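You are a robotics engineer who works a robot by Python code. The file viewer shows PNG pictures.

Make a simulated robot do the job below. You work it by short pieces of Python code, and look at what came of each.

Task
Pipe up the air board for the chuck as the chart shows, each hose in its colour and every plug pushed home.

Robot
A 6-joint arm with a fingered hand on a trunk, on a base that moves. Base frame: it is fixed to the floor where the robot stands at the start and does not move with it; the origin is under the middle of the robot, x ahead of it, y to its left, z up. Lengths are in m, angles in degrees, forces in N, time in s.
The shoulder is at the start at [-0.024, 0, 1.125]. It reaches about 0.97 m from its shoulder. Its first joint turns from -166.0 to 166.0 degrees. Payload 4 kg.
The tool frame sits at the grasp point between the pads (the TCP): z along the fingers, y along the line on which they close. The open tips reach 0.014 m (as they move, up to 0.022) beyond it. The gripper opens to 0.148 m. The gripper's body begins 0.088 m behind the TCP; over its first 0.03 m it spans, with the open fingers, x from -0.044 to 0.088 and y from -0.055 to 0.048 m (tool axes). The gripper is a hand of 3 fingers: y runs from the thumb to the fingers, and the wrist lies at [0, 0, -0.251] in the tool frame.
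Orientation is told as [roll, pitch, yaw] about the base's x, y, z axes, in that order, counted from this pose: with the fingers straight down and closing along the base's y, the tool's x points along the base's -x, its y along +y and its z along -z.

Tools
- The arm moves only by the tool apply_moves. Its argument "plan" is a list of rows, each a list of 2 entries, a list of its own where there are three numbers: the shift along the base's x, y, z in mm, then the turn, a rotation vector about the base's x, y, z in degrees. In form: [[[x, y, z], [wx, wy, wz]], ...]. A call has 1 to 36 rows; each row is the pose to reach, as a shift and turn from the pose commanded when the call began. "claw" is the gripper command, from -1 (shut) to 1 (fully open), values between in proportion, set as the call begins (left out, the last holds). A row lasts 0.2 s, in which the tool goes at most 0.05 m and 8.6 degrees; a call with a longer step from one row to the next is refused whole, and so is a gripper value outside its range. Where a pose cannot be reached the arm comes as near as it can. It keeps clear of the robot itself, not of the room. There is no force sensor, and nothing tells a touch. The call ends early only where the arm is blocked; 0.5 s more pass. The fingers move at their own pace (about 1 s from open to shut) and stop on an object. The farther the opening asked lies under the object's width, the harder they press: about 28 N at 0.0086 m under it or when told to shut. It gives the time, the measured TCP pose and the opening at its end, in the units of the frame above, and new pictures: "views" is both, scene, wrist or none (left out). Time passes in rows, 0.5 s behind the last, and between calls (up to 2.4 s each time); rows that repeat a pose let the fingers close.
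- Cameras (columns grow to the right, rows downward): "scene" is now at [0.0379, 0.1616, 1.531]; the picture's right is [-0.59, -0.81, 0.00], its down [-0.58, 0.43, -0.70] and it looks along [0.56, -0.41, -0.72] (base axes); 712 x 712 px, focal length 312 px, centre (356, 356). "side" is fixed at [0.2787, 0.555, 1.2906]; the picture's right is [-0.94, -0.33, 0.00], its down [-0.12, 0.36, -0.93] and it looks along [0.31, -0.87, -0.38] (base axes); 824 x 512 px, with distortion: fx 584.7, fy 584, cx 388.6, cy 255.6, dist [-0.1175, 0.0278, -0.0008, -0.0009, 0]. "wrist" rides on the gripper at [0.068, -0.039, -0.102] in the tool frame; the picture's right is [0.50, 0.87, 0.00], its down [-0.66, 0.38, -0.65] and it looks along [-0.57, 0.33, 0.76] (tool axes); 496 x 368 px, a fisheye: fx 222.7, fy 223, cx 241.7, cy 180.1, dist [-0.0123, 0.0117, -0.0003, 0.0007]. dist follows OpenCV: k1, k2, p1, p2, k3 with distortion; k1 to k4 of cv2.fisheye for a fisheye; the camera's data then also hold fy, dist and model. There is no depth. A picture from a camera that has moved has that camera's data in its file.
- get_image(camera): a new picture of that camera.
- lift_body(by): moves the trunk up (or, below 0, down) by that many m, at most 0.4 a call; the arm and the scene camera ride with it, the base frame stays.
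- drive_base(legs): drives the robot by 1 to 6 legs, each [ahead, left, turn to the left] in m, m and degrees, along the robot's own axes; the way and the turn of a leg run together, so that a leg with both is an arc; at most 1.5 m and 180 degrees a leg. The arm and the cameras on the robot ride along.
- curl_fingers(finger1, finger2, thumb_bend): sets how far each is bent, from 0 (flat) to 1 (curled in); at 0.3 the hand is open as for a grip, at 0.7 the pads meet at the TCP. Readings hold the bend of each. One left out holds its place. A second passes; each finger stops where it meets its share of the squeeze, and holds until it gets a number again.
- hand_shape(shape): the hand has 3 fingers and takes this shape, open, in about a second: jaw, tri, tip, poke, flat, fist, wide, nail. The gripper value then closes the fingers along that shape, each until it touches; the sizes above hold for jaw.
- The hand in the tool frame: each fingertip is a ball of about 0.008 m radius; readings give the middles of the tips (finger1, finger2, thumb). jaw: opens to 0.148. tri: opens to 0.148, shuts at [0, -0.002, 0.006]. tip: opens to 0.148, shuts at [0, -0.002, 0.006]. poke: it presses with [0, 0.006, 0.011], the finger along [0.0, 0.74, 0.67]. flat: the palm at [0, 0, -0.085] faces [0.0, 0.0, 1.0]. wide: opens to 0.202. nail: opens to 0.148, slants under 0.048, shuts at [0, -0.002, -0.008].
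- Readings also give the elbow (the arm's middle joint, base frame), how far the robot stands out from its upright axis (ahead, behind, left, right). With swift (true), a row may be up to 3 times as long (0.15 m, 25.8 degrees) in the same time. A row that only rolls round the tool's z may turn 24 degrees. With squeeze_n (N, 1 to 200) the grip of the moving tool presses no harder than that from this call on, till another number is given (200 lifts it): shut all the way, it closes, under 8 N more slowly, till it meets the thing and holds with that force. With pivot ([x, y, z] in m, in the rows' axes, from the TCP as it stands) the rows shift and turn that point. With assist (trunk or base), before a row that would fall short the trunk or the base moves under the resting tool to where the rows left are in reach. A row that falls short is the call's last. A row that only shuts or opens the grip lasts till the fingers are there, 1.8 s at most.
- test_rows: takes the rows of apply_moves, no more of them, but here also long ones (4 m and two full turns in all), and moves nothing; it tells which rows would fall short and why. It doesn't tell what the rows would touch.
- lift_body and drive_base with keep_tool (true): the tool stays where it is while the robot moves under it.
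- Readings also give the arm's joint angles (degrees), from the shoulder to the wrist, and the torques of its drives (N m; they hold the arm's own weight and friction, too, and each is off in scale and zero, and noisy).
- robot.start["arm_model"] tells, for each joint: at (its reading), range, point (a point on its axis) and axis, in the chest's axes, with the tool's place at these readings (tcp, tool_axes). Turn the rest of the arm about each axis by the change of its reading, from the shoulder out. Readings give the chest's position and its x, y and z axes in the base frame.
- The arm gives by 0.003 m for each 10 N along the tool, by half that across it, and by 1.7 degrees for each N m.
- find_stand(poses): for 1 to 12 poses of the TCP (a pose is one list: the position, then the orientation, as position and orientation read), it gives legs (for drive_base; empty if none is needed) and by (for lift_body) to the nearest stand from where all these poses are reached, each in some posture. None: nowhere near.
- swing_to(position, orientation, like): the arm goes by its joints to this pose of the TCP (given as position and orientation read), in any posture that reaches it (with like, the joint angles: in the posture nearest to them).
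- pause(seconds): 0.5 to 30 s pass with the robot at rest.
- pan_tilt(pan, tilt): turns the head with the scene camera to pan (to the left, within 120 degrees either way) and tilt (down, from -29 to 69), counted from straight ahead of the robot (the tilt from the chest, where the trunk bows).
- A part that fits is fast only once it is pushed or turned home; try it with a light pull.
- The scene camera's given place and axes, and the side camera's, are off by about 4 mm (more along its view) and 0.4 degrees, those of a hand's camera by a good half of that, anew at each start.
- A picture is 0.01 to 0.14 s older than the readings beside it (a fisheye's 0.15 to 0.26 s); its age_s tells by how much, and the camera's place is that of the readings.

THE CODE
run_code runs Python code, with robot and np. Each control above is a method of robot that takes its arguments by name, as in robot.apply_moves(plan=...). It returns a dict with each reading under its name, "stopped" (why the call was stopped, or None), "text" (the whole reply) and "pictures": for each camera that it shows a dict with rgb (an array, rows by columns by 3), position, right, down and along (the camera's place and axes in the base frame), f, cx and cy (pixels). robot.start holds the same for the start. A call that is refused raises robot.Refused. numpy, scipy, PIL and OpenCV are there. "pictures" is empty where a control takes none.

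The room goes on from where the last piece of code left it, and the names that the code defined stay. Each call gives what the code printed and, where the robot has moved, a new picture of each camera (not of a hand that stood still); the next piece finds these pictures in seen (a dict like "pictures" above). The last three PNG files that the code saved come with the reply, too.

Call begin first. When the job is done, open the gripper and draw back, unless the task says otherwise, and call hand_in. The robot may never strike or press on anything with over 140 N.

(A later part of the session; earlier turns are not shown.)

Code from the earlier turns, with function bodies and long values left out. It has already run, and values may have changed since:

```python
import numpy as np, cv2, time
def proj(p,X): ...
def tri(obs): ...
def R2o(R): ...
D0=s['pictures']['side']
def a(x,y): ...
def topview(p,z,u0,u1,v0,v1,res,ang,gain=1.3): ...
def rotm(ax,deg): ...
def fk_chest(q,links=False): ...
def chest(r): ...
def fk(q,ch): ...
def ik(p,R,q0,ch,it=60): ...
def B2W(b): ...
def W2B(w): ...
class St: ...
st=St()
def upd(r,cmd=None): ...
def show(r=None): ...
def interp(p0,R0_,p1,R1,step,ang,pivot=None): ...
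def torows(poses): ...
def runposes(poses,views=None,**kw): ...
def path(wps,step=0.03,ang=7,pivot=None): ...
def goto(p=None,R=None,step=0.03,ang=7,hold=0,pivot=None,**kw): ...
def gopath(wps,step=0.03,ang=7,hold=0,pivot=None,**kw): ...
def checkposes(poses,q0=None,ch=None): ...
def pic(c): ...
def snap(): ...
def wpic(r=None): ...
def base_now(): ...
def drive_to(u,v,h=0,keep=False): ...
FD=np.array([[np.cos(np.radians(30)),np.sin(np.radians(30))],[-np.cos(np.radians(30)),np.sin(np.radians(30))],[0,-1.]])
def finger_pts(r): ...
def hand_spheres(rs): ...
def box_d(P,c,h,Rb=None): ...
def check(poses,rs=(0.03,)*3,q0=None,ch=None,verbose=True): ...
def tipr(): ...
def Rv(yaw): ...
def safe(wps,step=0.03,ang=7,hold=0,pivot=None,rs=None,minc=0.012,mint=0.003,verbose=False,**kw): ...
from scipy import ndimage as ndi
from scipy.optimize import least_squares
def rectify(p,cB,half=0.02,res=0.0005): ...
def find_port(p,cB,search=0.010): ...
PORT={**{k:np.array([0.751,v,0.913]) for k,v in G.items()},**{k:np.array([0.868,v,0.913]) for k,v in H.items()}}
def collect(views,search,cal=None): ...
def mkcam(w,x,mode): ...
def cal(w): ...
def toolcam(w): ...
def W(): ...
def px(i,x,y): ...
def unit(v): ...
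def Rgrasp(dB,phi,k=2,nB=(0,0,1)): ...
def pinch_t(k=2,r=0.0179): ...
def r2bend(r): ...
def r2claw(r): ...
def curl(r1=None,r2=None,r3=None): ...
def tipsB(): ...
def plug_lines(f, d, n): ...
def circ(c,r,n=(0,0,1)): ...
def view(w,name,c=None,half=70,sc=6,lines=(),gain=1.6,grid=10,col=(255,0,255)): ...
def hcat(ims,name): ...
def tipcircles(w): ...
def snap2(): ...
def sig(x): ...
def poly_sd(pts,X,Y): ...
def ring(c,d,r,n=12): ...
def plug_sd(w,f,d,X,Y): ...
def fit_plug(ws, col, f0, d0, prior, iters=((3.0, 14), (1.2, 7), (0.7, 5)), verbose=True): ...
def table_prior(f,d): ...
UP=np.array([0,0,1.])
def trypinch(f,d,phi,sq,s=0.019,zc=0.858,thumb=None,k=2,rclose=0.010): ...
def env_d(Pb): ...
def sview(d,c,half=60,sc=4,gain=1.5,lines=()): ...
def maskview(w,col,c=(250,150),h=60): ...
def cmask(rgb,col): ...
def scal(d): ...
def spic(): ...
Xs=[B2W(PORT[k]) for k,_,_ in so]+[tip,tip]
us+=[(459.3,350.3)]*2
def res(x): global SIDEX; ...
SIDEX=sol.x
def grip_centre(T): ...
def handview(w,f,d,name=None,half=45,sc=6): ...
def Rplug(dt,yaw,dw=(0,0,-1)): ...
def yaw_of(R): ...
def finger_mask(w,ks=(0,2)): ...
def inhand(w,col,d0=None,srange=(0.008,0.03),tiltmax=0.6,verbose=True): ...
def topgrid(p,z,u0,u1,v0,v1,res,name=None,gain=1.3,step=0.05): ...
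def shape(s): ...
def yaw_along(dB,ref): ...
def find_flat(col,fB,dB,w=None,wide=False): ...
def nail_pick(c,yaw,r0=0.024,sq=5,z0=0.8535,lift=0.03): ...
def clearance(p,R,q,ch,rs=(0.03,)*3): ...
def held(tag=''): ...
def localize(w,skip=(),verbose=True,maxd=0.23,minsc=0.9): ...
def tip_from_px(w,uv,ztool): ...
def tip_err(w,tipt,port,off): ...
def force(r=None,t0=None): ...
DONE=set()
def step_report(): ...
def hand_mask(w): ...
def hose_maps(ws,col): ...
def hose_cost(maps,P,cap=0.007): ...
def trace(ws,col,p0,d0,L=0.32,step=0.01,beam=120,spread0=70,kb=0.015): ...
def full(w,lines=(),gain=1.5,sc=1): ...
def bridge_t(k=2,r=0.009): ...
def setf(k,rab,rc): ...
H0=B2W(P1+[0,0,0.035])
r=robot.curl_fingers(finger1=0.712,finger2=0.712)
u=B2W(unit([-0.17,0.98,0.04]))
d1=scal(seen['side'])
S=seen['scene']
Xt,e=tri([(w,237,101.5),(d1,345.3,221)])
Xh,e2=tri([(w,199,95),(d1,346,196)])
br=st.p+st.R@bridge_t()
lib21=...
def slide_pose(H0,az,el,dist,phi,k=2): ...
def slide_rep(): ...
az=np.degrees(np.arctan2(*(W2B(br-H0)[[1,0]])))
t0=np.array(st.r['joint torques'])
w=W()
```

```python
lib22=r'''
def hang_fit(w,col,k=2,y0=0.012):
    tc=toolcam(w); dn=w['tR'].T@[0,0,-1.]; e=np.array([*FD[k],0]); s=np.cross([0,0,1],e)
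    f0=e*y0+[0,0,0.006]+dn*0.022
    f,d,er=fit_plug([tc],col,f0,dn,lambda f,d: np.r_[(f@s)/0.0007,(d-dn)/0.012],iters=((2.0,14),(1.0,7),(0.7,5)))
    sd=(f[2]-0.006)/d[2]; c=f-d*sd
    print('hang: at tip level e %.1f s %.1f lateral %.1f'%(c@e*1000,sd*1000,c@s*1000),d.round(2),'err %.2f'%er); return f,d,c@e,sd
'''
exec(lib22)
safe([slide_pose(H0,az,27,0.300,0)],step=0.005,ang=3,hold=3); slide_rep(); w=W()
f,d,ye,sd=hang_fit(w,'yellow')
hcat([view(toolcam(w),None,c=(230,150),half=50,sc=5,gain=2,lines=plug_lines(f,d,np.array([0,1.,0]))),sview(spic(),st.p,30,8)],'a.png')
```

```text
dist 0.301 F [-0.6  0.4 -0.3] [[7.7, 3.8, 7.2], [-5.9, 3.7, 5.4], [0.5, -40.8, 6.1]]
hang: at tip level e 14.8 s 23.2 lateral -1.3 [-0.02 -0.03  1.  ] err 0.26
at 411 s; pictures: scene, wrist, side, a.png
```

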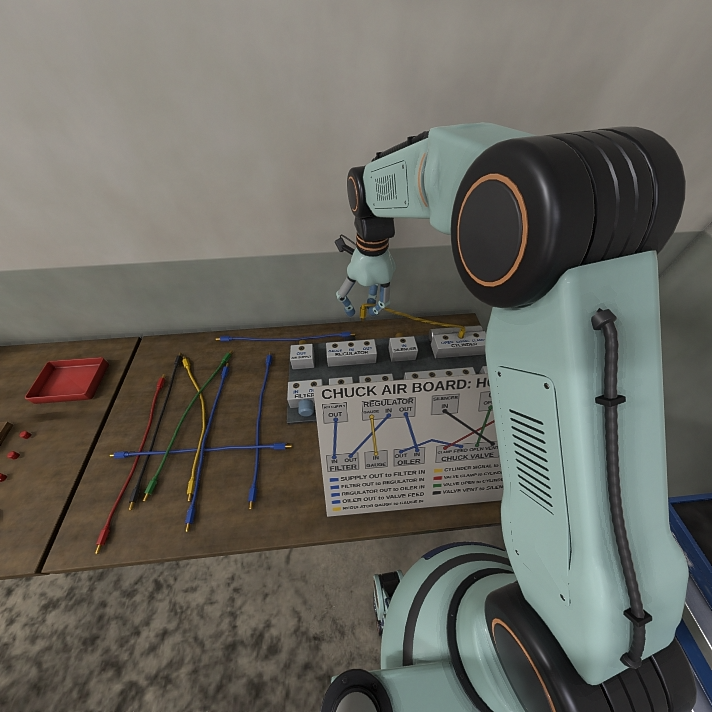

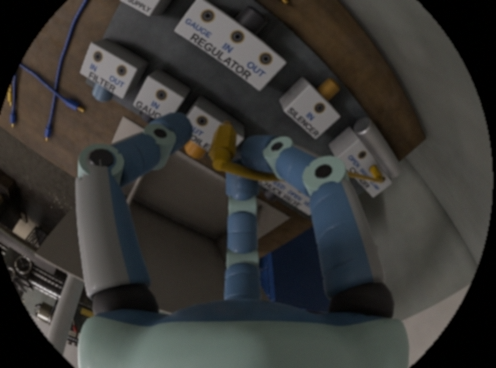

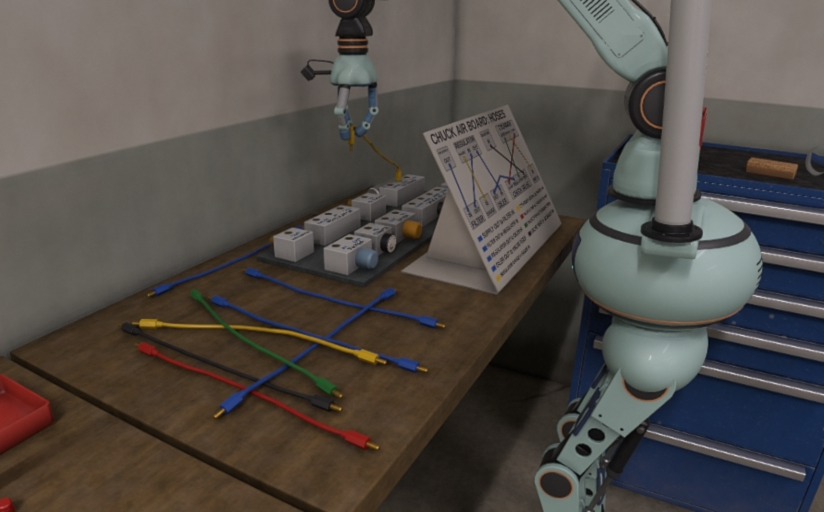

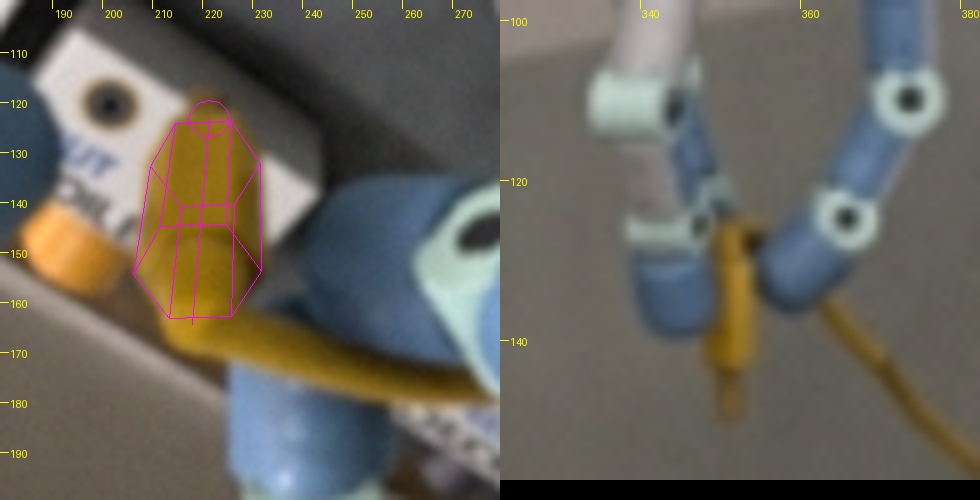

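```python
safe([slide_pose(H0,az,32,0.3055,0)],step=0.005,ang=3,hold=3); slide_rep(); w0=W()
f,d,ye,sd=hang_fit(w0,'yellow',y0=0.009); i0=view(toolcam(w0),None,c=(235,150),half=45,sc=5,gain=2,lines=plug_lines(f,d,np.array([0,1.,0])))
goto(squeeze_n=6); r=robot.curl_fingers(thumb_bend=0.71); upd(r,(st.cp,st.cR)); print(r['fingertips']); held(); w1=W()
safe([slide_pose(H0,az,32,0.29,0)],step=0.005)
goto(claw=-1,squeeze_n=22,hold=3); print(st.r['fingertips']); held(); w=W()
hcat([i0]+[view(x,None,c=(235,150),half=45,sc=5,gain=2) for x in (w1,w)]+[sview(spic(),st.p,28,8)],'a.png')
```

```text
dist 0.304 F [-0.3  0.3 -0.9] [[7.7, 3.8, 7.2], [-5.9, 3.7, 5.4], [0.5, -40.8, 6.1]]
hang: at tip level e 9.3 s 21.4 lateral -0.8 [-0.02 -0.03  1.  ] err 0.26
[[0.0077, 0.0038, 0.0072], [-0.0059, 0.0037, 0.0054], [-0.0002, -0.0342, 0.0091]]
held  c [  0.9 -14.4   7.2] rad 19.0 open 0.0231
[[0.0046, 0.0062, 0.0054], [-0.005, 0.0049, 0.0056], [0.0001, -0.017, 0.0079]]
held  c [ 1.3 -5.2  6.3] rad 11.9 open 0.0045
at 418 s; pictures: scene, wrist, side, a.png
```

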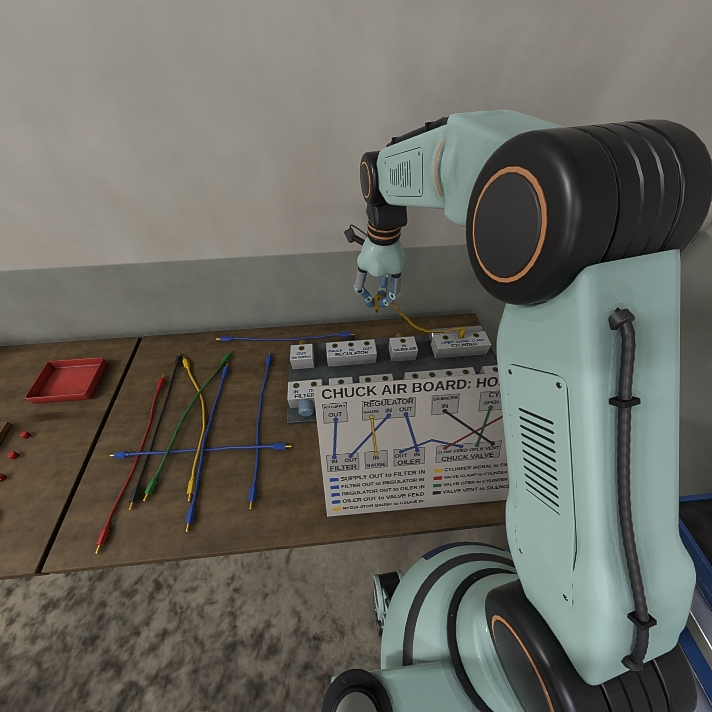

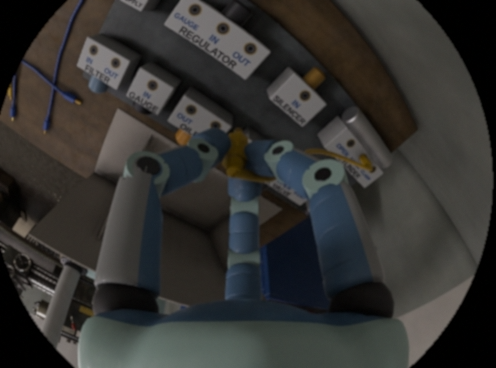

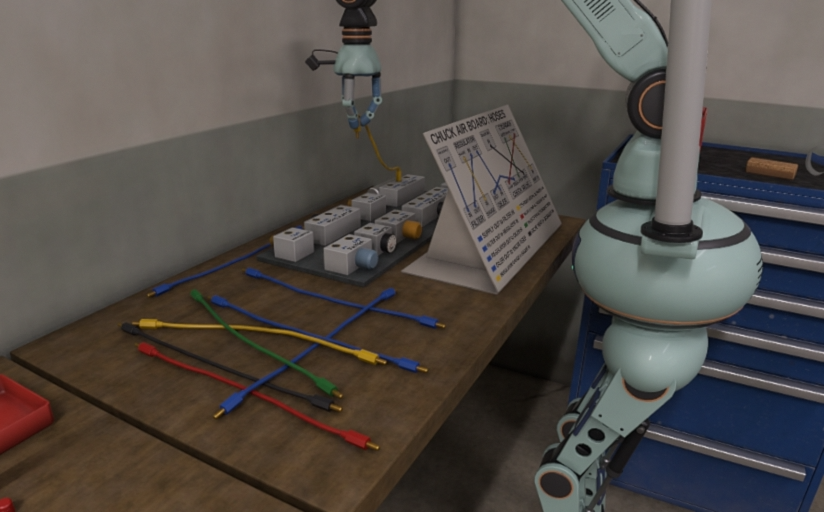

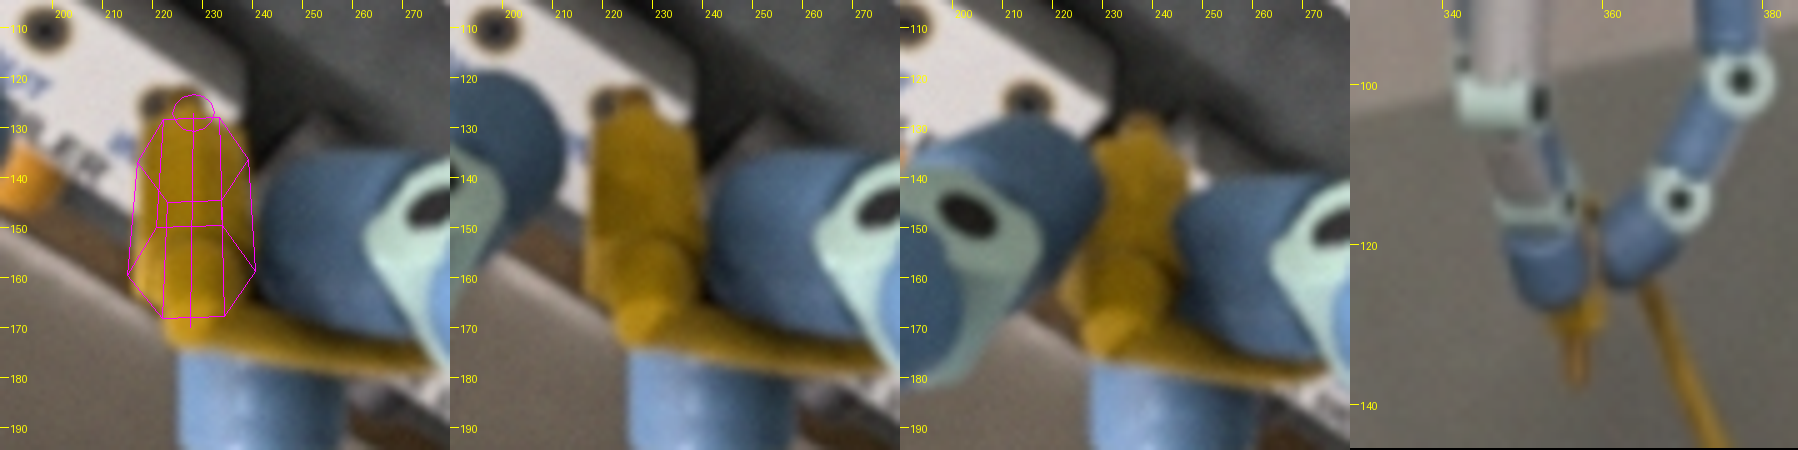

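```python
Xs2=Xs+[B2W([0.580,-0.080,1.1812])]*3+[B2W([0.345,-0.0837,0.8276])]*2; us2=us+[(375.0,110.4)]*3+[(524.4,382.5)]*2
def res(x):
    global SIDEX; SIDEX=x; return np.r_[((proj(scal(D0),np.array(Xs2))-np.array(us2))/0.4).ravel(),x[:3]/0.005,x[3:]/0.007]
sol=least_squares(res,np.zeros(6),x_scale=0.001); SIDEX=sol.x; print(SIDEX,(sol.fun[:-6]*0.4).round(1))
lib23=r'''
def hand_est(w,tip_uv,hinge_uv=None,side=None,side_uv=None,cs=0.0006):
    tc=toolcam(w); c,rad=grip_centre(w['tips'])
    T=w['tips']; dd=[np.linalg.norm(T[i,:2]-T[j,:2]) for i,j in((0,1),(1,2),(0,2))]
    if min(dd)<0.016:
        i,j=((0,1),(1,2),(0,2))[int(np.argmin(dd))]; k=3-i-j; m=(T[i]+T[j])/2; e=unit((T[k]-m)*[1,1,0]); c[:2]=(T[k]-e*0.0118)[:2]
    def un(x): d=unit([x[3],x[4],1]); return x[:3],d
    def res(x):
        f,d=un(x); q=c-f; r=[(proj(tc,f+d*0.0135)-tip_uv)/0.5,(q-d*(q@d))/cs,[(-(q@d)-0.02)/0.006],x[3:]/0.25]
        if hinge_uv is not None: r.append((proj(tc,f-d*0.0355)-hinge_uv)/0.7)
        if side is not None: r.append((proj(side,w['tp']+w['tR']@(f+d*0.014))-side_uv)/0.5)
        return np.concatenate(r)
    s=least_squares(res,np.r_[c+[0,0,0.02],0,0],x_scale=[1e-3]*3+[0.03]*2); f,d=un(s.x)
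    print('tip',((f+d*0.014)*1000).round(1),'d',d.round(3),'tilt %.1f'%np.degrees(np.arccos(d[2])),'s %.1f'%((f-c)@d*1000),'res',np.abs(s.fun).max().round(1))
    return f,d
'''
exec(lib23)
d1=scal(seen['side'])
ft,dt=hand_est(w,(237.7,131),(230.5,171.5)); ft2,dt2=hand_est(w,(237.7,131),(230.5,171.5),d1,(356.7,137.7))
L=plug_lines(w['tp']+w['tR']@ft,w['tR']@dt,B2W([1,0,0]))
hcat([view(toolcam(w),None,c=(235,150),half=32,sc=9,gain=2.2,lines=plug_lines(ft,dt,np.array([0,1.,0]))),view(d1,None,c=(358,125),half=22,sc=13,lines=L,grid=5)],'a.png')
```

```text
[-0.0024  0.0004  0.0047  0.0025  0.0061 -0.0003] [ 0.6  0.4  0.4  0.   0.6  0.1  0.5 -0.   0.6  0.1  0.3  0.   0.   0.3  0.3  0.1 -0.8 -0.1 -0.2 -0.2 -0.1  0.1 -0.2  0.1 -0.8 -0.  -0.1 -0.3 -0.2 -0.  -0.1
 -0.1 -0.2 -0.2 -1.1  0.4 -1.1  0.4  0.1 -0.2  0.1 -0.2  0.1 -0.2  0.5 -0.1  0.5 -0.1]
tip [-0.3 -3.3 40.4] d [0.001 0.074 0.997] tilt 4.2 s 20.1 res 1.0
tip [ 0.2 -3.5 39.5] d [0.001 0.074 0.997] tilt 4.3 s 19.2 res 1.3
at 418 s; pictures: a.png
```

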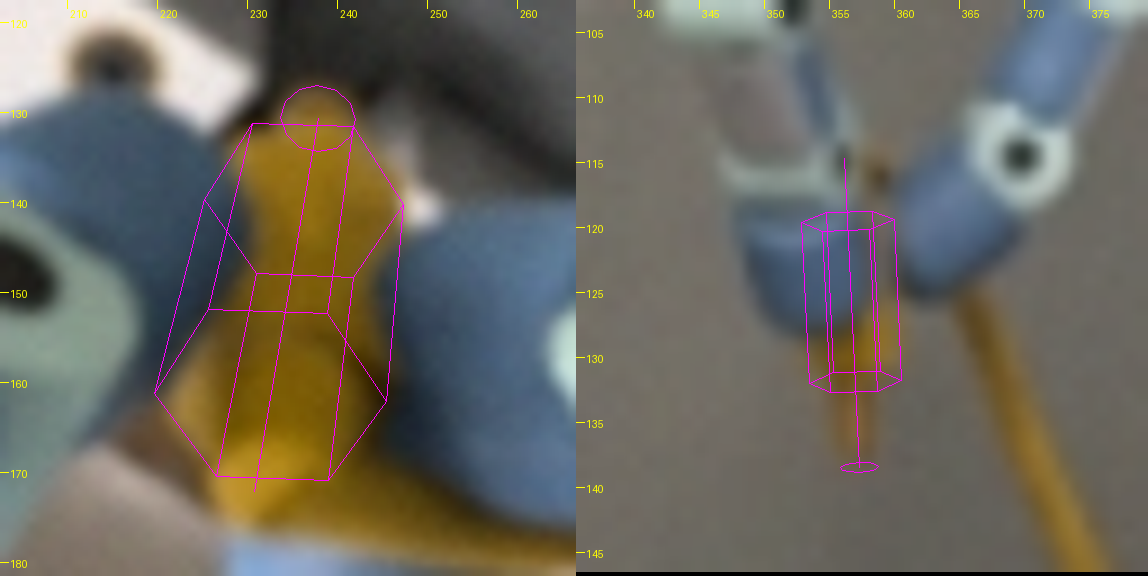

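```python
ft,dt=(ft+ft2)/2,unit(dt+dt2); tipt=ft+dt*0.014
y0=yaw_of(st.cR); print(y0); Rq=Rv(-180)
safe([(B2W([0.80,-0.55,1.16]),Rq),(B2W([0.78,-0.70,1.16]),Rq)],step=0.012,verbose=True); held(); da=spic()
safe([(B2W([0.77,-0.80,1.11]),Rq),(B2W([0.76,-0.80,1.04]),Rq)],step=0.012,verbose=True); held(); db=spic()
P2=PORT['switch']; R=Rplug(dt,-180)
safe([(B2W(P2+[0,0,0.03])-R@tipt,R)],step=0.01,hold=2,verbose=True); held(); w=W(); dc=spic()
hcat([sview(x,B2W([0.8,-0.7,1.02]),70,3) for x in (da,db,dc)],'a.png')
```

```text
189.0175839627424
ikerr 0.0002 dq 1 marg 44 {'chart': 0.143, 'table': 0.233, 'blocks': 0.186, 'wall': 0.159, 'mast': 0.115, 'dome': 0.465} qend [19. 23.  0. 83.  1. 71. 71.]
held  c [ 1.3 -4.6  6.3] rad 11.5 open 0.0046
ikerr 0.0002 dq 2 marg 44 {'chart': 0.14, 'table': 0.167, 'blocks': 0.121, 'wall': 0.204, 'mast': 0.115, 'dome': 0.446} qend [29. 33.  0. 87.  2. 57. 60.]
held  c [ 1.3 -4.6  6.3] rad 11.5 open 0.0046
ikerr 0.0001 dq 1 marg 51 {'chart': 0.111, 'table': 0.103, 'blocks': 0.055, 'wall': 0.224, 'mast': 0.115, 'dome': 0.399} qend [25. 35.  0. 96.  7. 48. 60.]
held  c [ 1.3 -4.6  6.3] rad 11.5 open 0.0046
at 430 s; pictures: scene, wrist, side, a.png
```

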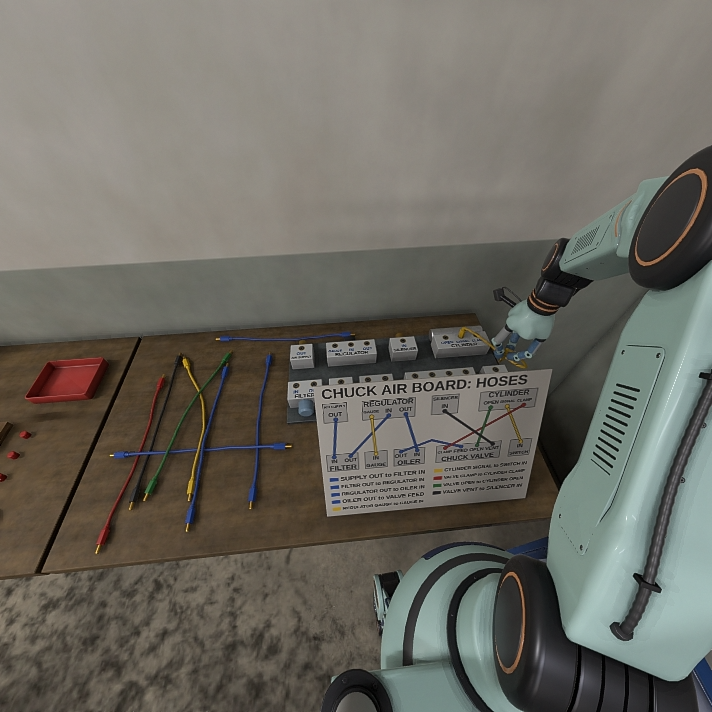

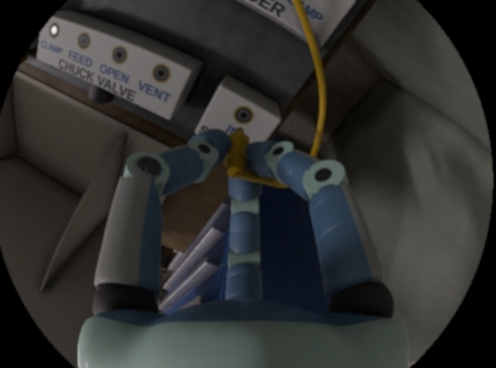

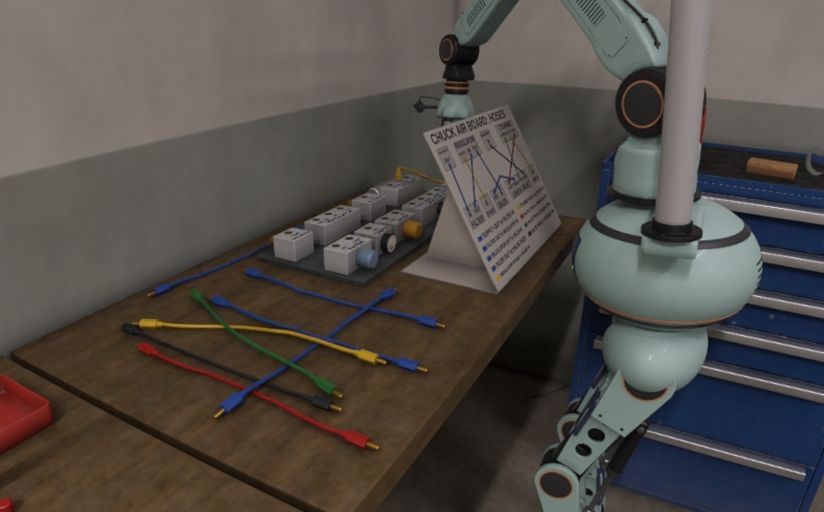

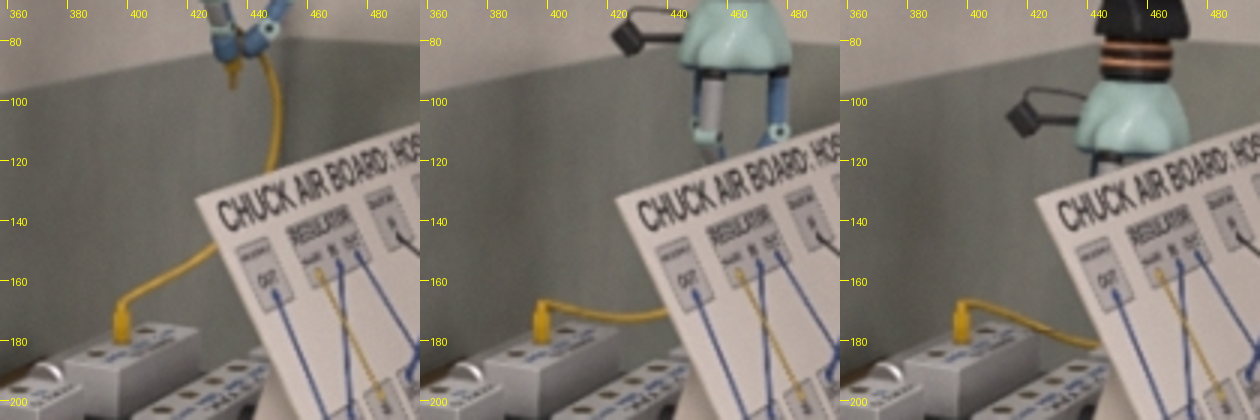

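```python
lib24=r'''
def aimview(w,port,off,ft,dt,half=32,sc=8):
    tc=toolcam(w); P=B2W(PORT[port]+off); Pt=w['tR'].T@(P-w['tp']); n=w['tR'].T@UP
    return view(tc,None,c=(240,143),half=half,sc=sc,gain=2.2,lines=[circ(Pt,0.003,n),circ(Pt,0.0085,n),circ(ft+dt*0.0135,0.003,dt),circ(ft-dt*0.0355,0.004,dt)])
def aim(port,ft,dt,hs=(0.012,0.003)):
    tipt=ft+dt*0.014; w=W(); off=localize(w,minsc=0.78); ims=[aimview(w,port,off,ft,dt)]
    e=tip_err(w,tipt,port,off); print('err',(e*1000).round(1))
    for h in hs:
        goto(st.cp-B2W(e-[0,0,h]),step=0.006,hold=2); w=W()
        o=localize(w,skip=[port] if h<0.011 else [],minsc=0.78)
        off=o if np.any(o) else off
        e=tip_err(w,tipt,port,off); print('err',(e*1000).round(1)); ims.append(aimview(w,port,off,ft,dt))
    st.off=off; st.e=e; hcat(ims,'a.png'); return e
def push(port,ft,dt,fmax=20,corr=True):
    global t0
    tipt=ft+dt*0.014; P=PORT[port]+st.off; e=st.e
    goto(st.cp-B2W([e[0]*0.7*corr,e[1]*0.7*corr,max(e[2]-0.002,0)]),hold=1); t0=np.array(st.r['joint torques']); log=[]
    def rep():
        e=W2B(st.p+st.R@tipt)-P; F=force(t0=t0); log.append('%.1f:%.0f(%.0f,%.0f)'%(-e[2]*1000,F[2],F[0],F[1])); return -e[2],F
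    ok=False
    for i in range(24):
        goto(st.cp-[0,0,0.002]); dep,F=rep()
        if (F[2]>8 and dep<0.004) or np.hypot(F[0],F[1])>9: print('MISS',log); goto(st.cp+[0,0,0.010],step=0.004); return False
        if F[2]>fmax: ok=True; break
        if dep>0.019: break
    print('push depth:F',' '.join(log)); held(); st.dep=dep
    return ok and dep>0.0115
def pulltest(port,ft,dt):
    tipt=ft+dt*0.014; P=PORT[port]+st.off; log=[]
    def rep():
        e=W2B(st.p+st.R@tipt)-P; F=force(t0=t0); log.append('%.1f:%.0f'%(-e[2]*1000,F[2])); return -e[2],F
    goto(st.cp+[0,0,(st.p-st.cp)[2]-0.0005],step=0.004); d0,F=rep()
    for i in range(5):
        goto(st.cp+[0,0,0.0013]); dep,F=rep()
        if F[2]<-6.5 or dep<d0-0.003: break
    ok=F[2]<-6.5
    goto(st.cp-[0,0,0.010],step=0.004); rep(); goto(st.cp+[0,0,(st.p-st.cp)[2]-0.001],step=0.004); rep()
    print('pull depth:F',' '.join(log),'HOLDS' if ok else 'NOT SURE'); return ok
def release(port,r=0.021,up=0.012):
    goto(claw=r2claw(r),hold=2); goto(st.cp+[0,0,up],step=0.006,hold=1); w=W(); off=localize(w,skip=[port],minsc=0.75,verbose=False)
    L=plug_lines(B2W(PORT[port]+off),np.array([0,0,-1.]),w['tR']@[0.866,-0.5,0])+[circ(B2W(PORT[port]+off+[0,0,0.0355]),0.004)]
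    return view(w,None,c=proj(w,B2W(PORT[port]+[0,0,0.018])),half=36,sc=7,gain=2.2,lines=L)
'''
exec(lib24)
aim('switch',ft,dt)
```

```text
loc ['v_open', 'v_vent', 'switch'] [[0.3, -0.2], [0.3, -0.3], [0.1, -0.5]] -> [ 0.2  -0.36]
err [-0.5  1.8 32.2]
loc ['v_open', 'v_vent'] [[-0.2, -1.2], [-0.3, -1.3]] -> [-0.28 -1.25]
err [-1.5 -0.6 10.6]
loc ['v_feed', 'v_open', 'v_vent'] [[-0.6, -1.5], [-0.5, -1.2], [-0.6, -1.0]] -> [-0.58 -1.12]
err [ 1.4 -0.2  2.2]
at 434 s; pictures: scene, wrist, side, a.png
```

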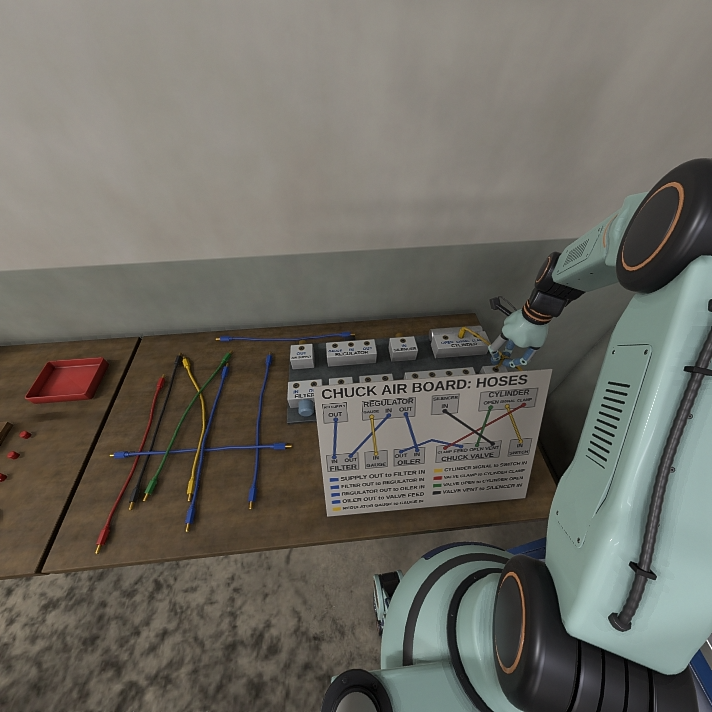

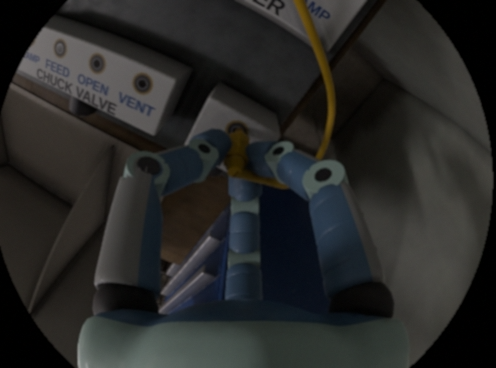

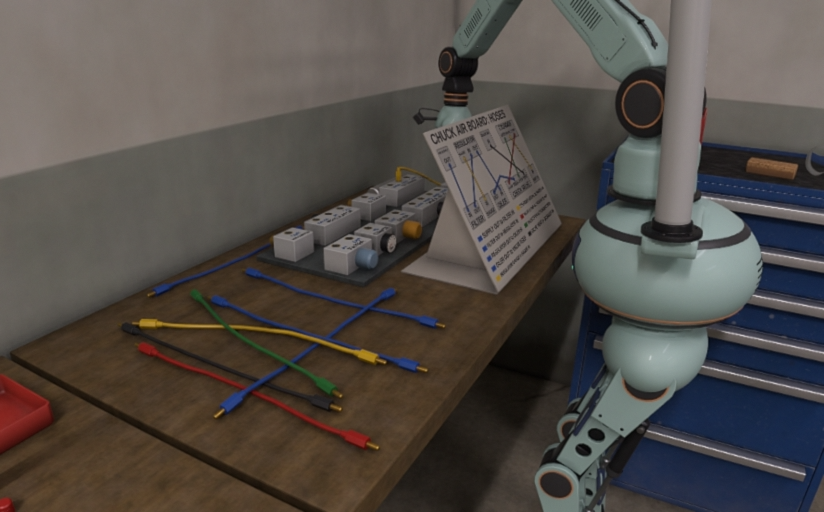

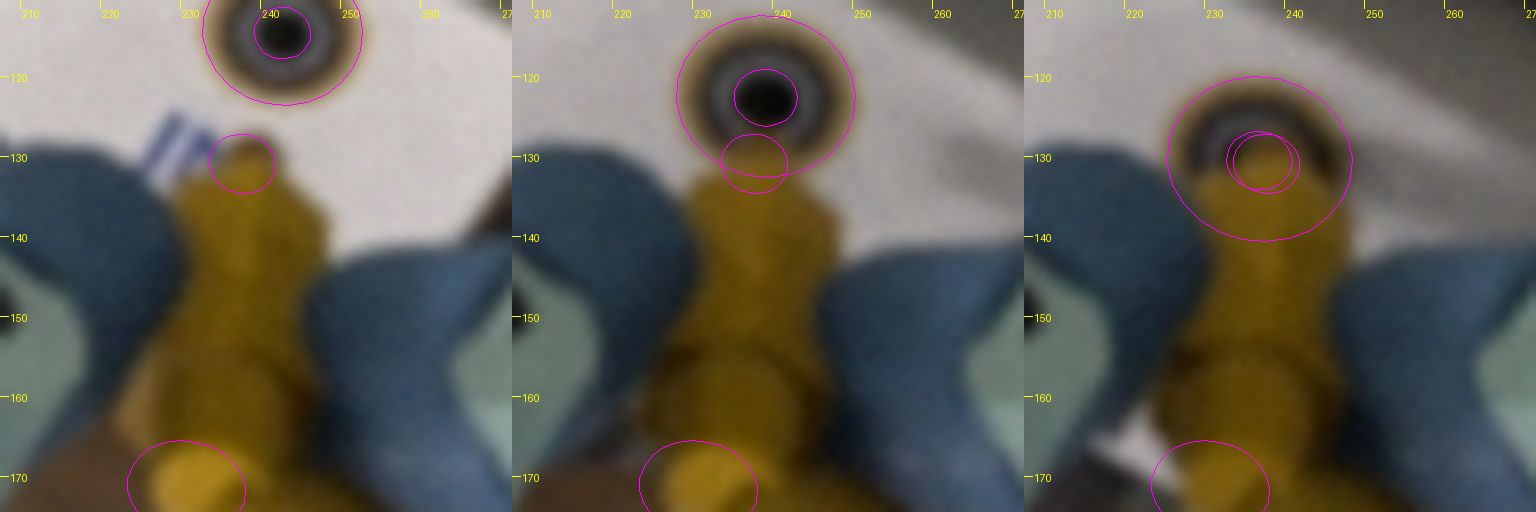

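```python
ft=ft+[0.0004,0.0007,0]; st.e=tip_err(st.w,ft+dt*0.014,'switch',st.off); print(st.e)
ok=push('switch',ft,dt); print(ok)
if ok and pulltest('switch',ft,dt):
    DONE.add('switch'); release('switch').save('a.png')
```

```text
[ 0.0018 -0.0009  0.0022]
push depth:F 0.5:1(-0,0) 1.4:2(-0,0) 2.1:4(-1,0) 4.0:4(-1,-0) 5.6:6(-1,-0) 5.8:7(-1,-0) 9.2:5(-1,0) 10.7:8(-1,0) 11.0:11(-1,0) 12.6:14(-2,-0) 16.7:13(-2,-1) 16.4:14(-3,-2) 16.6:18(-4,-0) 16.5:23(-4,1)
held  c [ 0.7 -4.8  5.2] rad 11.3 open 0.0053
True
pull depth:F 17.0:2 16.7:-0 16.7:-2 16.5:-5 15.2:-10 16.2:12 15.7:-0 HOLDS
at 447 s; pictures: scene, wrist, side, a.png
```

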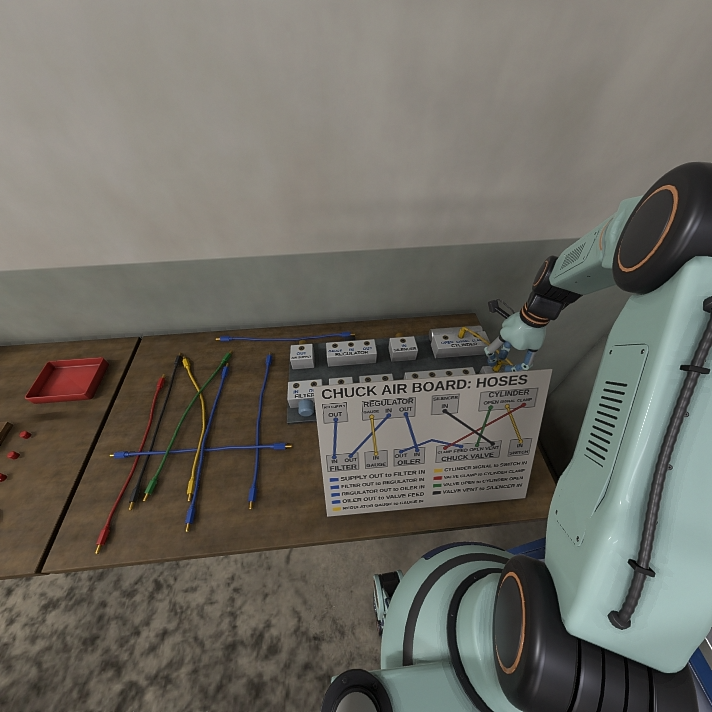

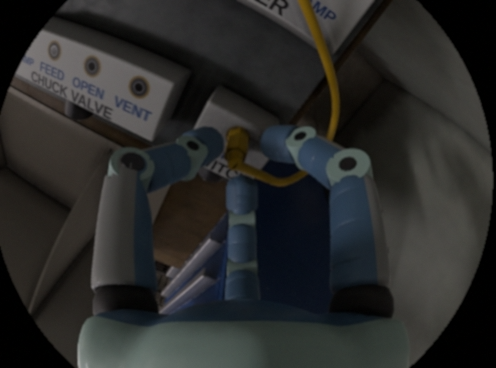

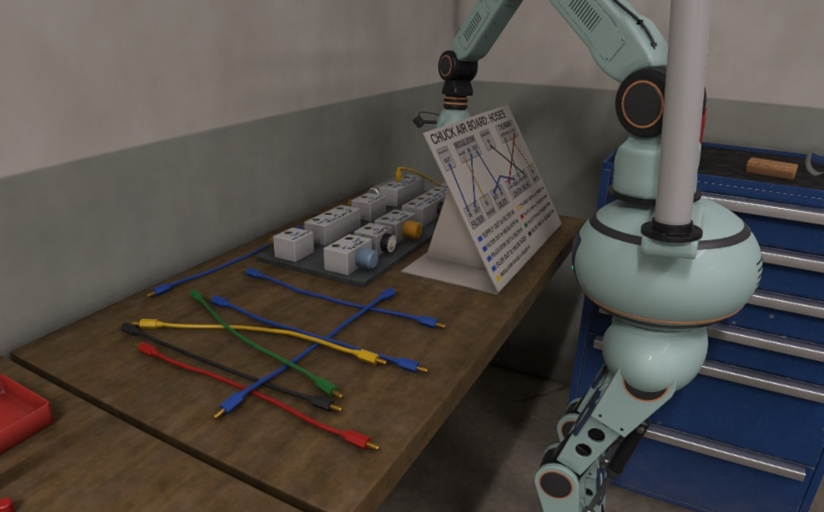

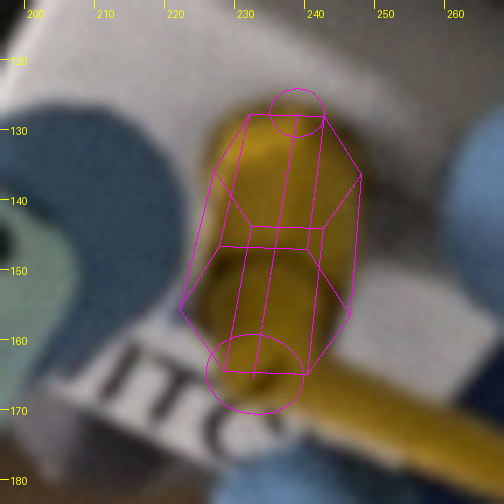

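```python
goto(st.cp+[0,0,0.06],step=0.01)
safe([(B2W([0.78,-0.66,1.05]),Rv(-120))],claw=0.8); w=W(); full(w,sc=1.5).save('b.png')
lib25=r'''
def fakechest(u,v):
    ch=chest(st.r); b,_=base_now(); return ch[0]+B2W([u-b[0],v-b[1],0]),ch[1]
def to_hoses(u=0.0,v=-0.12):
    b,_=base_now()
    safe([(B2W([0.74,np.clip(W2B(st.cp)[1],b[1]-0.1,b[1]+0.1),1.2]),None),(B2W([b[0]+0.40,b[1]+0.03,1.21]),Rv(0))],rs=(0.05,)*3,claw=0)
    drive_to(u,v,0)
    r=robot.pan_tilt(pan=8,tilt=50); upd(r,(st.cp,st.cR)); return r['pictures']['scene']
'''
exec(lib25)
for u in (0.06,0.0,-0.05):
    ch=fakechest(u,-0.12); print(u,ik(B2W([0.364,0.02,0.82]),Rv(-100),[-27,31,0,130,-15,13,51],ch),ik(B2W([0.6,0.1,0.855]),Rv(0),[-27,41,0,100,-15,13,-50],ch))
S=to_hoses(0.0,-0.12); show()
```

```text
0.06 (array([-23.5367,  39.8267,   0.    , 133.5565, -27.93  ,   3.3502,  61.2412]), np.float64(0.0001513067676640241)) (array([-21.7023,  53.0964,   0.    ,  82.1758,  -2.2467,  41.0241, -66.785 ]), np.float64(2.525122879979059e-06))
0.0 (array([-20.1645,  41.8922,   0.    , 123.5272,  -7.283 ,  10.9026,  37.1382]), np.float64(5.432192103145822e-06)) (array([-19.7575,  60.734 ,   0.    ,  64.822 ,  -1.7428,  50.6819, -69.317 ]), np.float64(1.5388971394539048e-05))
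-0.05 (array([-17.9879,  44.4539,   0.    , 114.4358,  -4.1462,  17.3386,  31.7715]), np.float64(1.3468666793975402e-05)) (array([-18.3778,  70.1852,   0.    ,  44.1589,  -1.4268,  61.8574, -71.1254]), np.float64(1.1943878463964673e-05))
base (array([ 0.01 , -0.117]), -0.1999999999999993) None chest [-0.0292 -0.113   1.1712] [0.471, 0.26, 0.342, 0.26]
t 461.8 B [ 0.4092 -0.0865  1.2108] ori [-0.1, -0.1, -10.0] open 0.0741 bend [0.5, 0.5, 0.5] q [-4.5, 0.8, 0.0, 104.3, -0.4, 70.8, -85.4] stop None
at 462 s; pictures: scene, wrist, side, b.png
```

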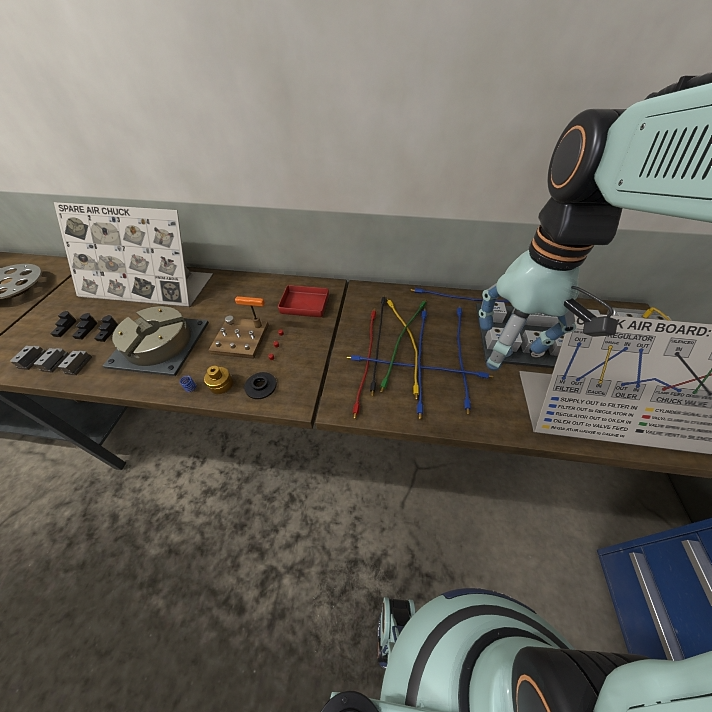

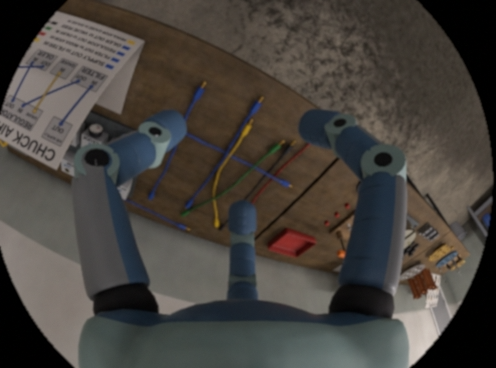

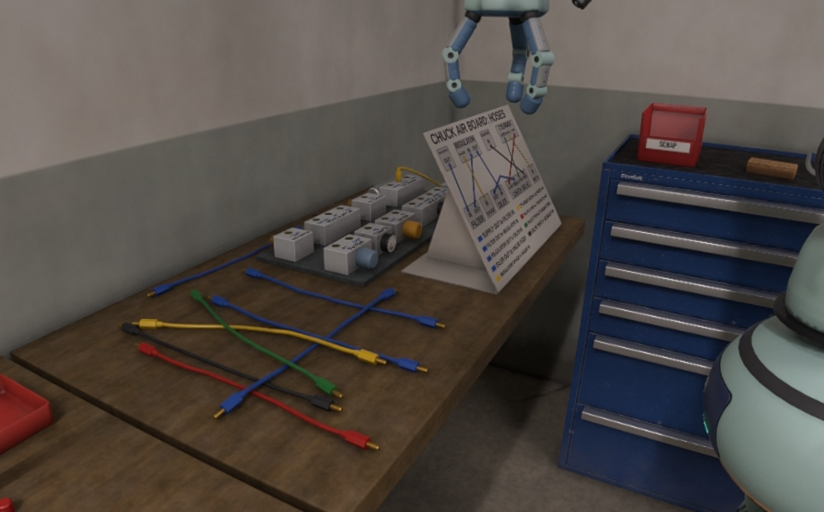

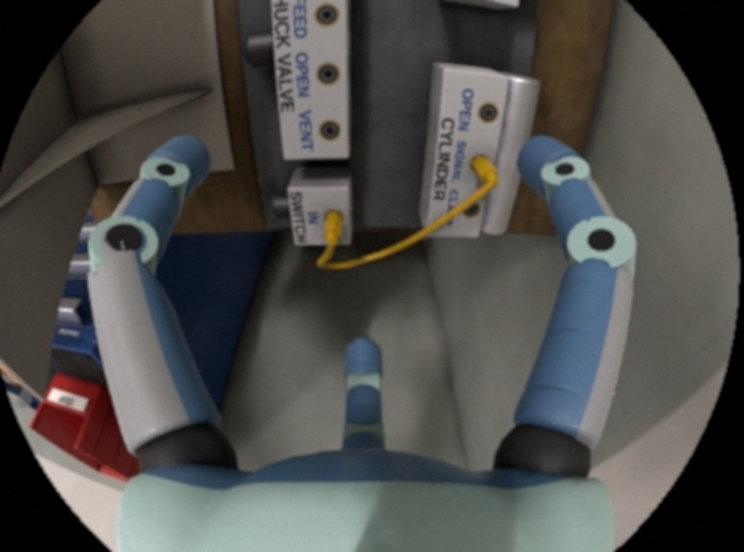

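```python
lib26=r'''
def find_hose(w,col,cB,rad=0.014,z=0.8550):
    im,g=rectify(w,[cB[0],cB[1],z],rad+0.002,0.0005); m,_=cmask(im,col); U,V=np.meshgrid(g,g,indexing='ij'); m=(m>0.5)&(np.hypot(U,V)<rad)
    lab,n=ndi.label(m); j=np.argmax([(lab==i+1).sum() for i in range(n)])+1; P=np.c_[U[lab==j],V[lab==j]]; c=P.mean(0); ev,E=np.linalg.eigh(np.cov(P.T))
    X=np.array([cB[0]+c[0],cB[1]+c[1],z]); d=np.array([*E[:,1],0]); print('hose',X,d,'width %.1f'%(np.sqrt(12*ev[0])*1000)); return B2W(X),B2W(d)
'''
exec(lib26)
safe([(B2W([0.5,0.05,1.08]),Rv(-90)),(B2W([0.57,0.09,0.93]),Rv(-190)),(B2W([0.57,0.09,0.895]),Rv(-190))],verbose=True,hold=1)
shape('nail'); goto(claw=0.2,hold=1); w=W()
f,d=find_flat('green',(0.541,0.102),(-1,0.2),w); i1=st.pv
hc,hd=find_hose(w,'green',W2B(f-d*0.052))
nail_pick(hc,yaw_along(W2B(hd),-190),r0=0.022,z0=0.854,lift=0.06); w=W()
hcat([i1,view(w,None,c=(242,160),half=60,sc=4),sview(spic(),st.p,60,4)],'a.png')
```

```text
ikerr 0.0002 dq 9 marg 43 {'chart': 0.25, 'table': 0.031, 'blocks': 0.262, 'wall': 0.407, 'mast': 0.111, 'dome': 0.376} qend [-20.  51.   0.  79.  -2.  47. 121.]
flat plug [0.5399 0.0945 0.8565] [-0.9635  0.2677 -0.0015] e 0.10
hose [0.5897 0.0801 0.855 ] [-0.9747  0.2234  0.    ] width 6.7
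down dz -1.6 [0.8605 0.8599 0.8597] [ 0.3  -0.23 -0.09  0.22  0.1  -0.02 -0.06]
shut [[0.0102, 0.0062, -0.0069], [-0.0086, 0.0064, -0.0065], [0.0007, -0.0102, -0.0072]] 0.0041
lift [[0.0102, 0.0062, -0.0069], [-0.0086, 0.0064, -0.0065], [0.0007, -0.0102, -0.0072]] 0.0031
at 478 s; pictures: scene, wrist, side, a.png
```

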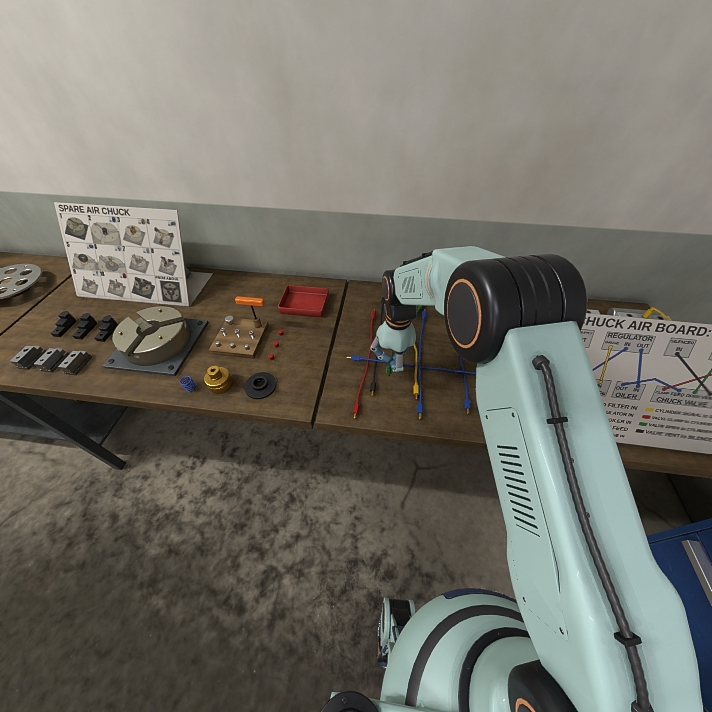

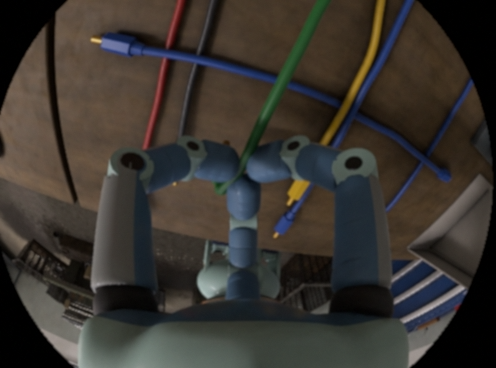

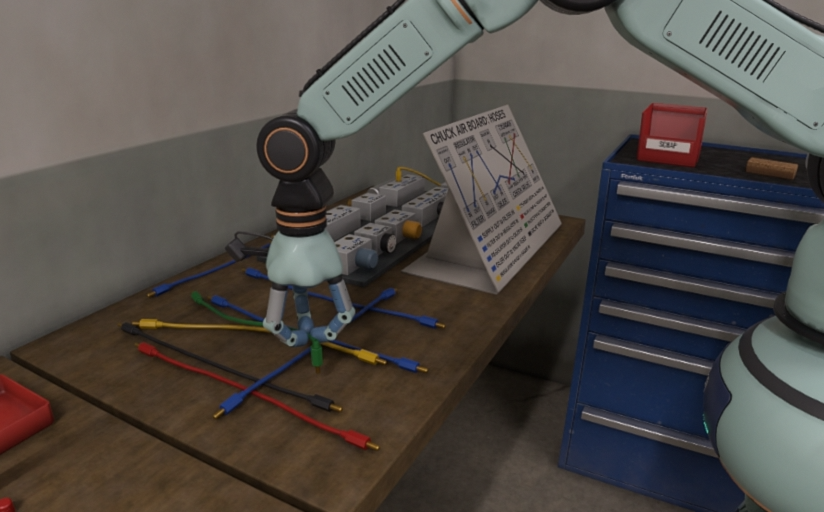

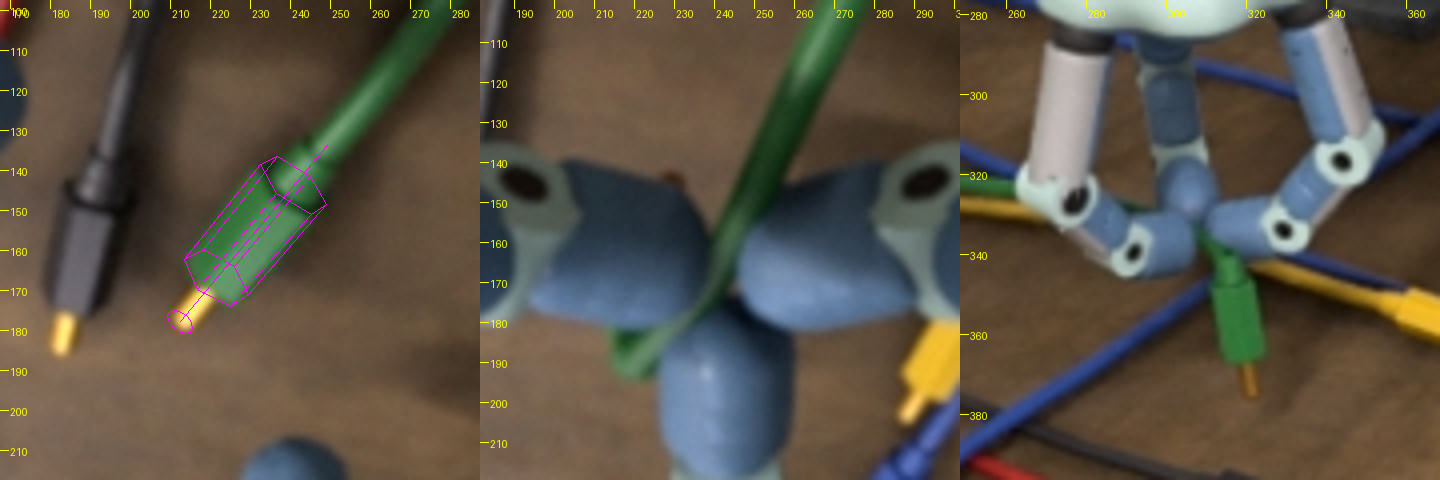

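```python
lib27=r'''
def to_edge(v,yaw,ugrip=0.376):
    pB=W2B(st.cp)
    safe([(B2W([min(pB[0],0.45),v,max(pB[2],0.92)]),Rv(yaw)),(B2W([ugrip,v,0.915]),Rv(yaw)),(B2W([ugrip,v,0.858]),Rv(yaw))],step=0.014,ang=5,hold=1,mint=-0.012,rs=(0.02,)*3)
    print('at edge opening',st.r['opening'])
    goto(claw=r2claw(0.023),hold=2); goto(st.cp+[0,0,0.03],step=0.008)
def look_hang(col,gB,y1=-170,y2=-100):
    shape('jaw'); ws=[]
    for y in (y1,y2):
        safe([(B2W([gB[0]+0.008,gB[1],0.885]),Rv(y))],hold=3,rs=(0.082,)*3); ws.append(W())
    g=B2W(gB); best=None; M=[cmask(w['rgb'],col)[0] for w in ws]; M=[cv2.GaussianBlur(m.astype(np.float32),(0,0),3) for m in M]
    G=np.stack(np.meshgrid(np.arange(-0.03,0.031,0.002),np.arange(-0.05,0.051,0.002),np.arange(-0.03,0.031,0.003),indexing='ij'),-1).reshape(-1,3); P=g+B2W(G); sc=0
    for w,m in zip(ws,M):
        for dz,wt in ((0.004,1),(0.013,1),(0.022,1),(-0.02,-0.7)):
            q=np.clip(proj(w,P+[0,0,dz]),0,[495,367]); sc=sc+wt*ndi.map_coordinates(m,[q[:,1],q[:,0]],order=1)
    f0=P[np.argmax(sc)]; dn=np.array([0,0,-1.])
    f,d,e=fit_plug(ws,col,f0,dn,lambda f,d:(d-dn)/0.1,iters=((2.0,10),(1.0,7),(0.7,5))); print('hang',W2B(f),W2B(d),'e %.2f'%e)
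    L=plug_lines(f,d,B2W([1,0,0]))
    st.ims=[view(w,None,c=proj(w,f),half=50,sc=4,lines=L,gain=2.0) for w in ws]+[sview(spic(),f,50,4,lines=L)]; hcat(st.ims,'a.png'); return f,d
def grab_hang(f,d,yaw=-90,s=0.0195):
    c=f-d*s; R=Rv(yaw); p=c-R@[0,0,0.006]
    safe([(p+[0,0,0.06],R)],claw=r2claw(0.023),hold=2,rs=(0.023,)*3,squeeze_n=8)
    safe([(p,R)],step=0.008,hold=1,rs=(0.023,)*3); w0=W()
    goto(claw=-1,squeeze_n=8,hold=4); held(); goto(squeeze_n=25,hold=2); held(); w=W()
    hcat([view(w0,None,c=(242,152),half=45,sc=5,gain=2),view(w,None,c=(242,152),half=32,sc=10,gain=2,grid=5),sview(spic(),st.p,45,5)],'a.png'); return w
'''
exec(lib27)
to_edge(0.075,-180)
f,d=look_hang('green',[0.362,0.075,0.80])
```

```text
at edge opening 0.0031
hang [0.3635 0.0947 0.791 ] [-0.0659  0.0492 -0.9966] e 0.18
at 494 s; pictures: scene, wrist, side, a.png
```

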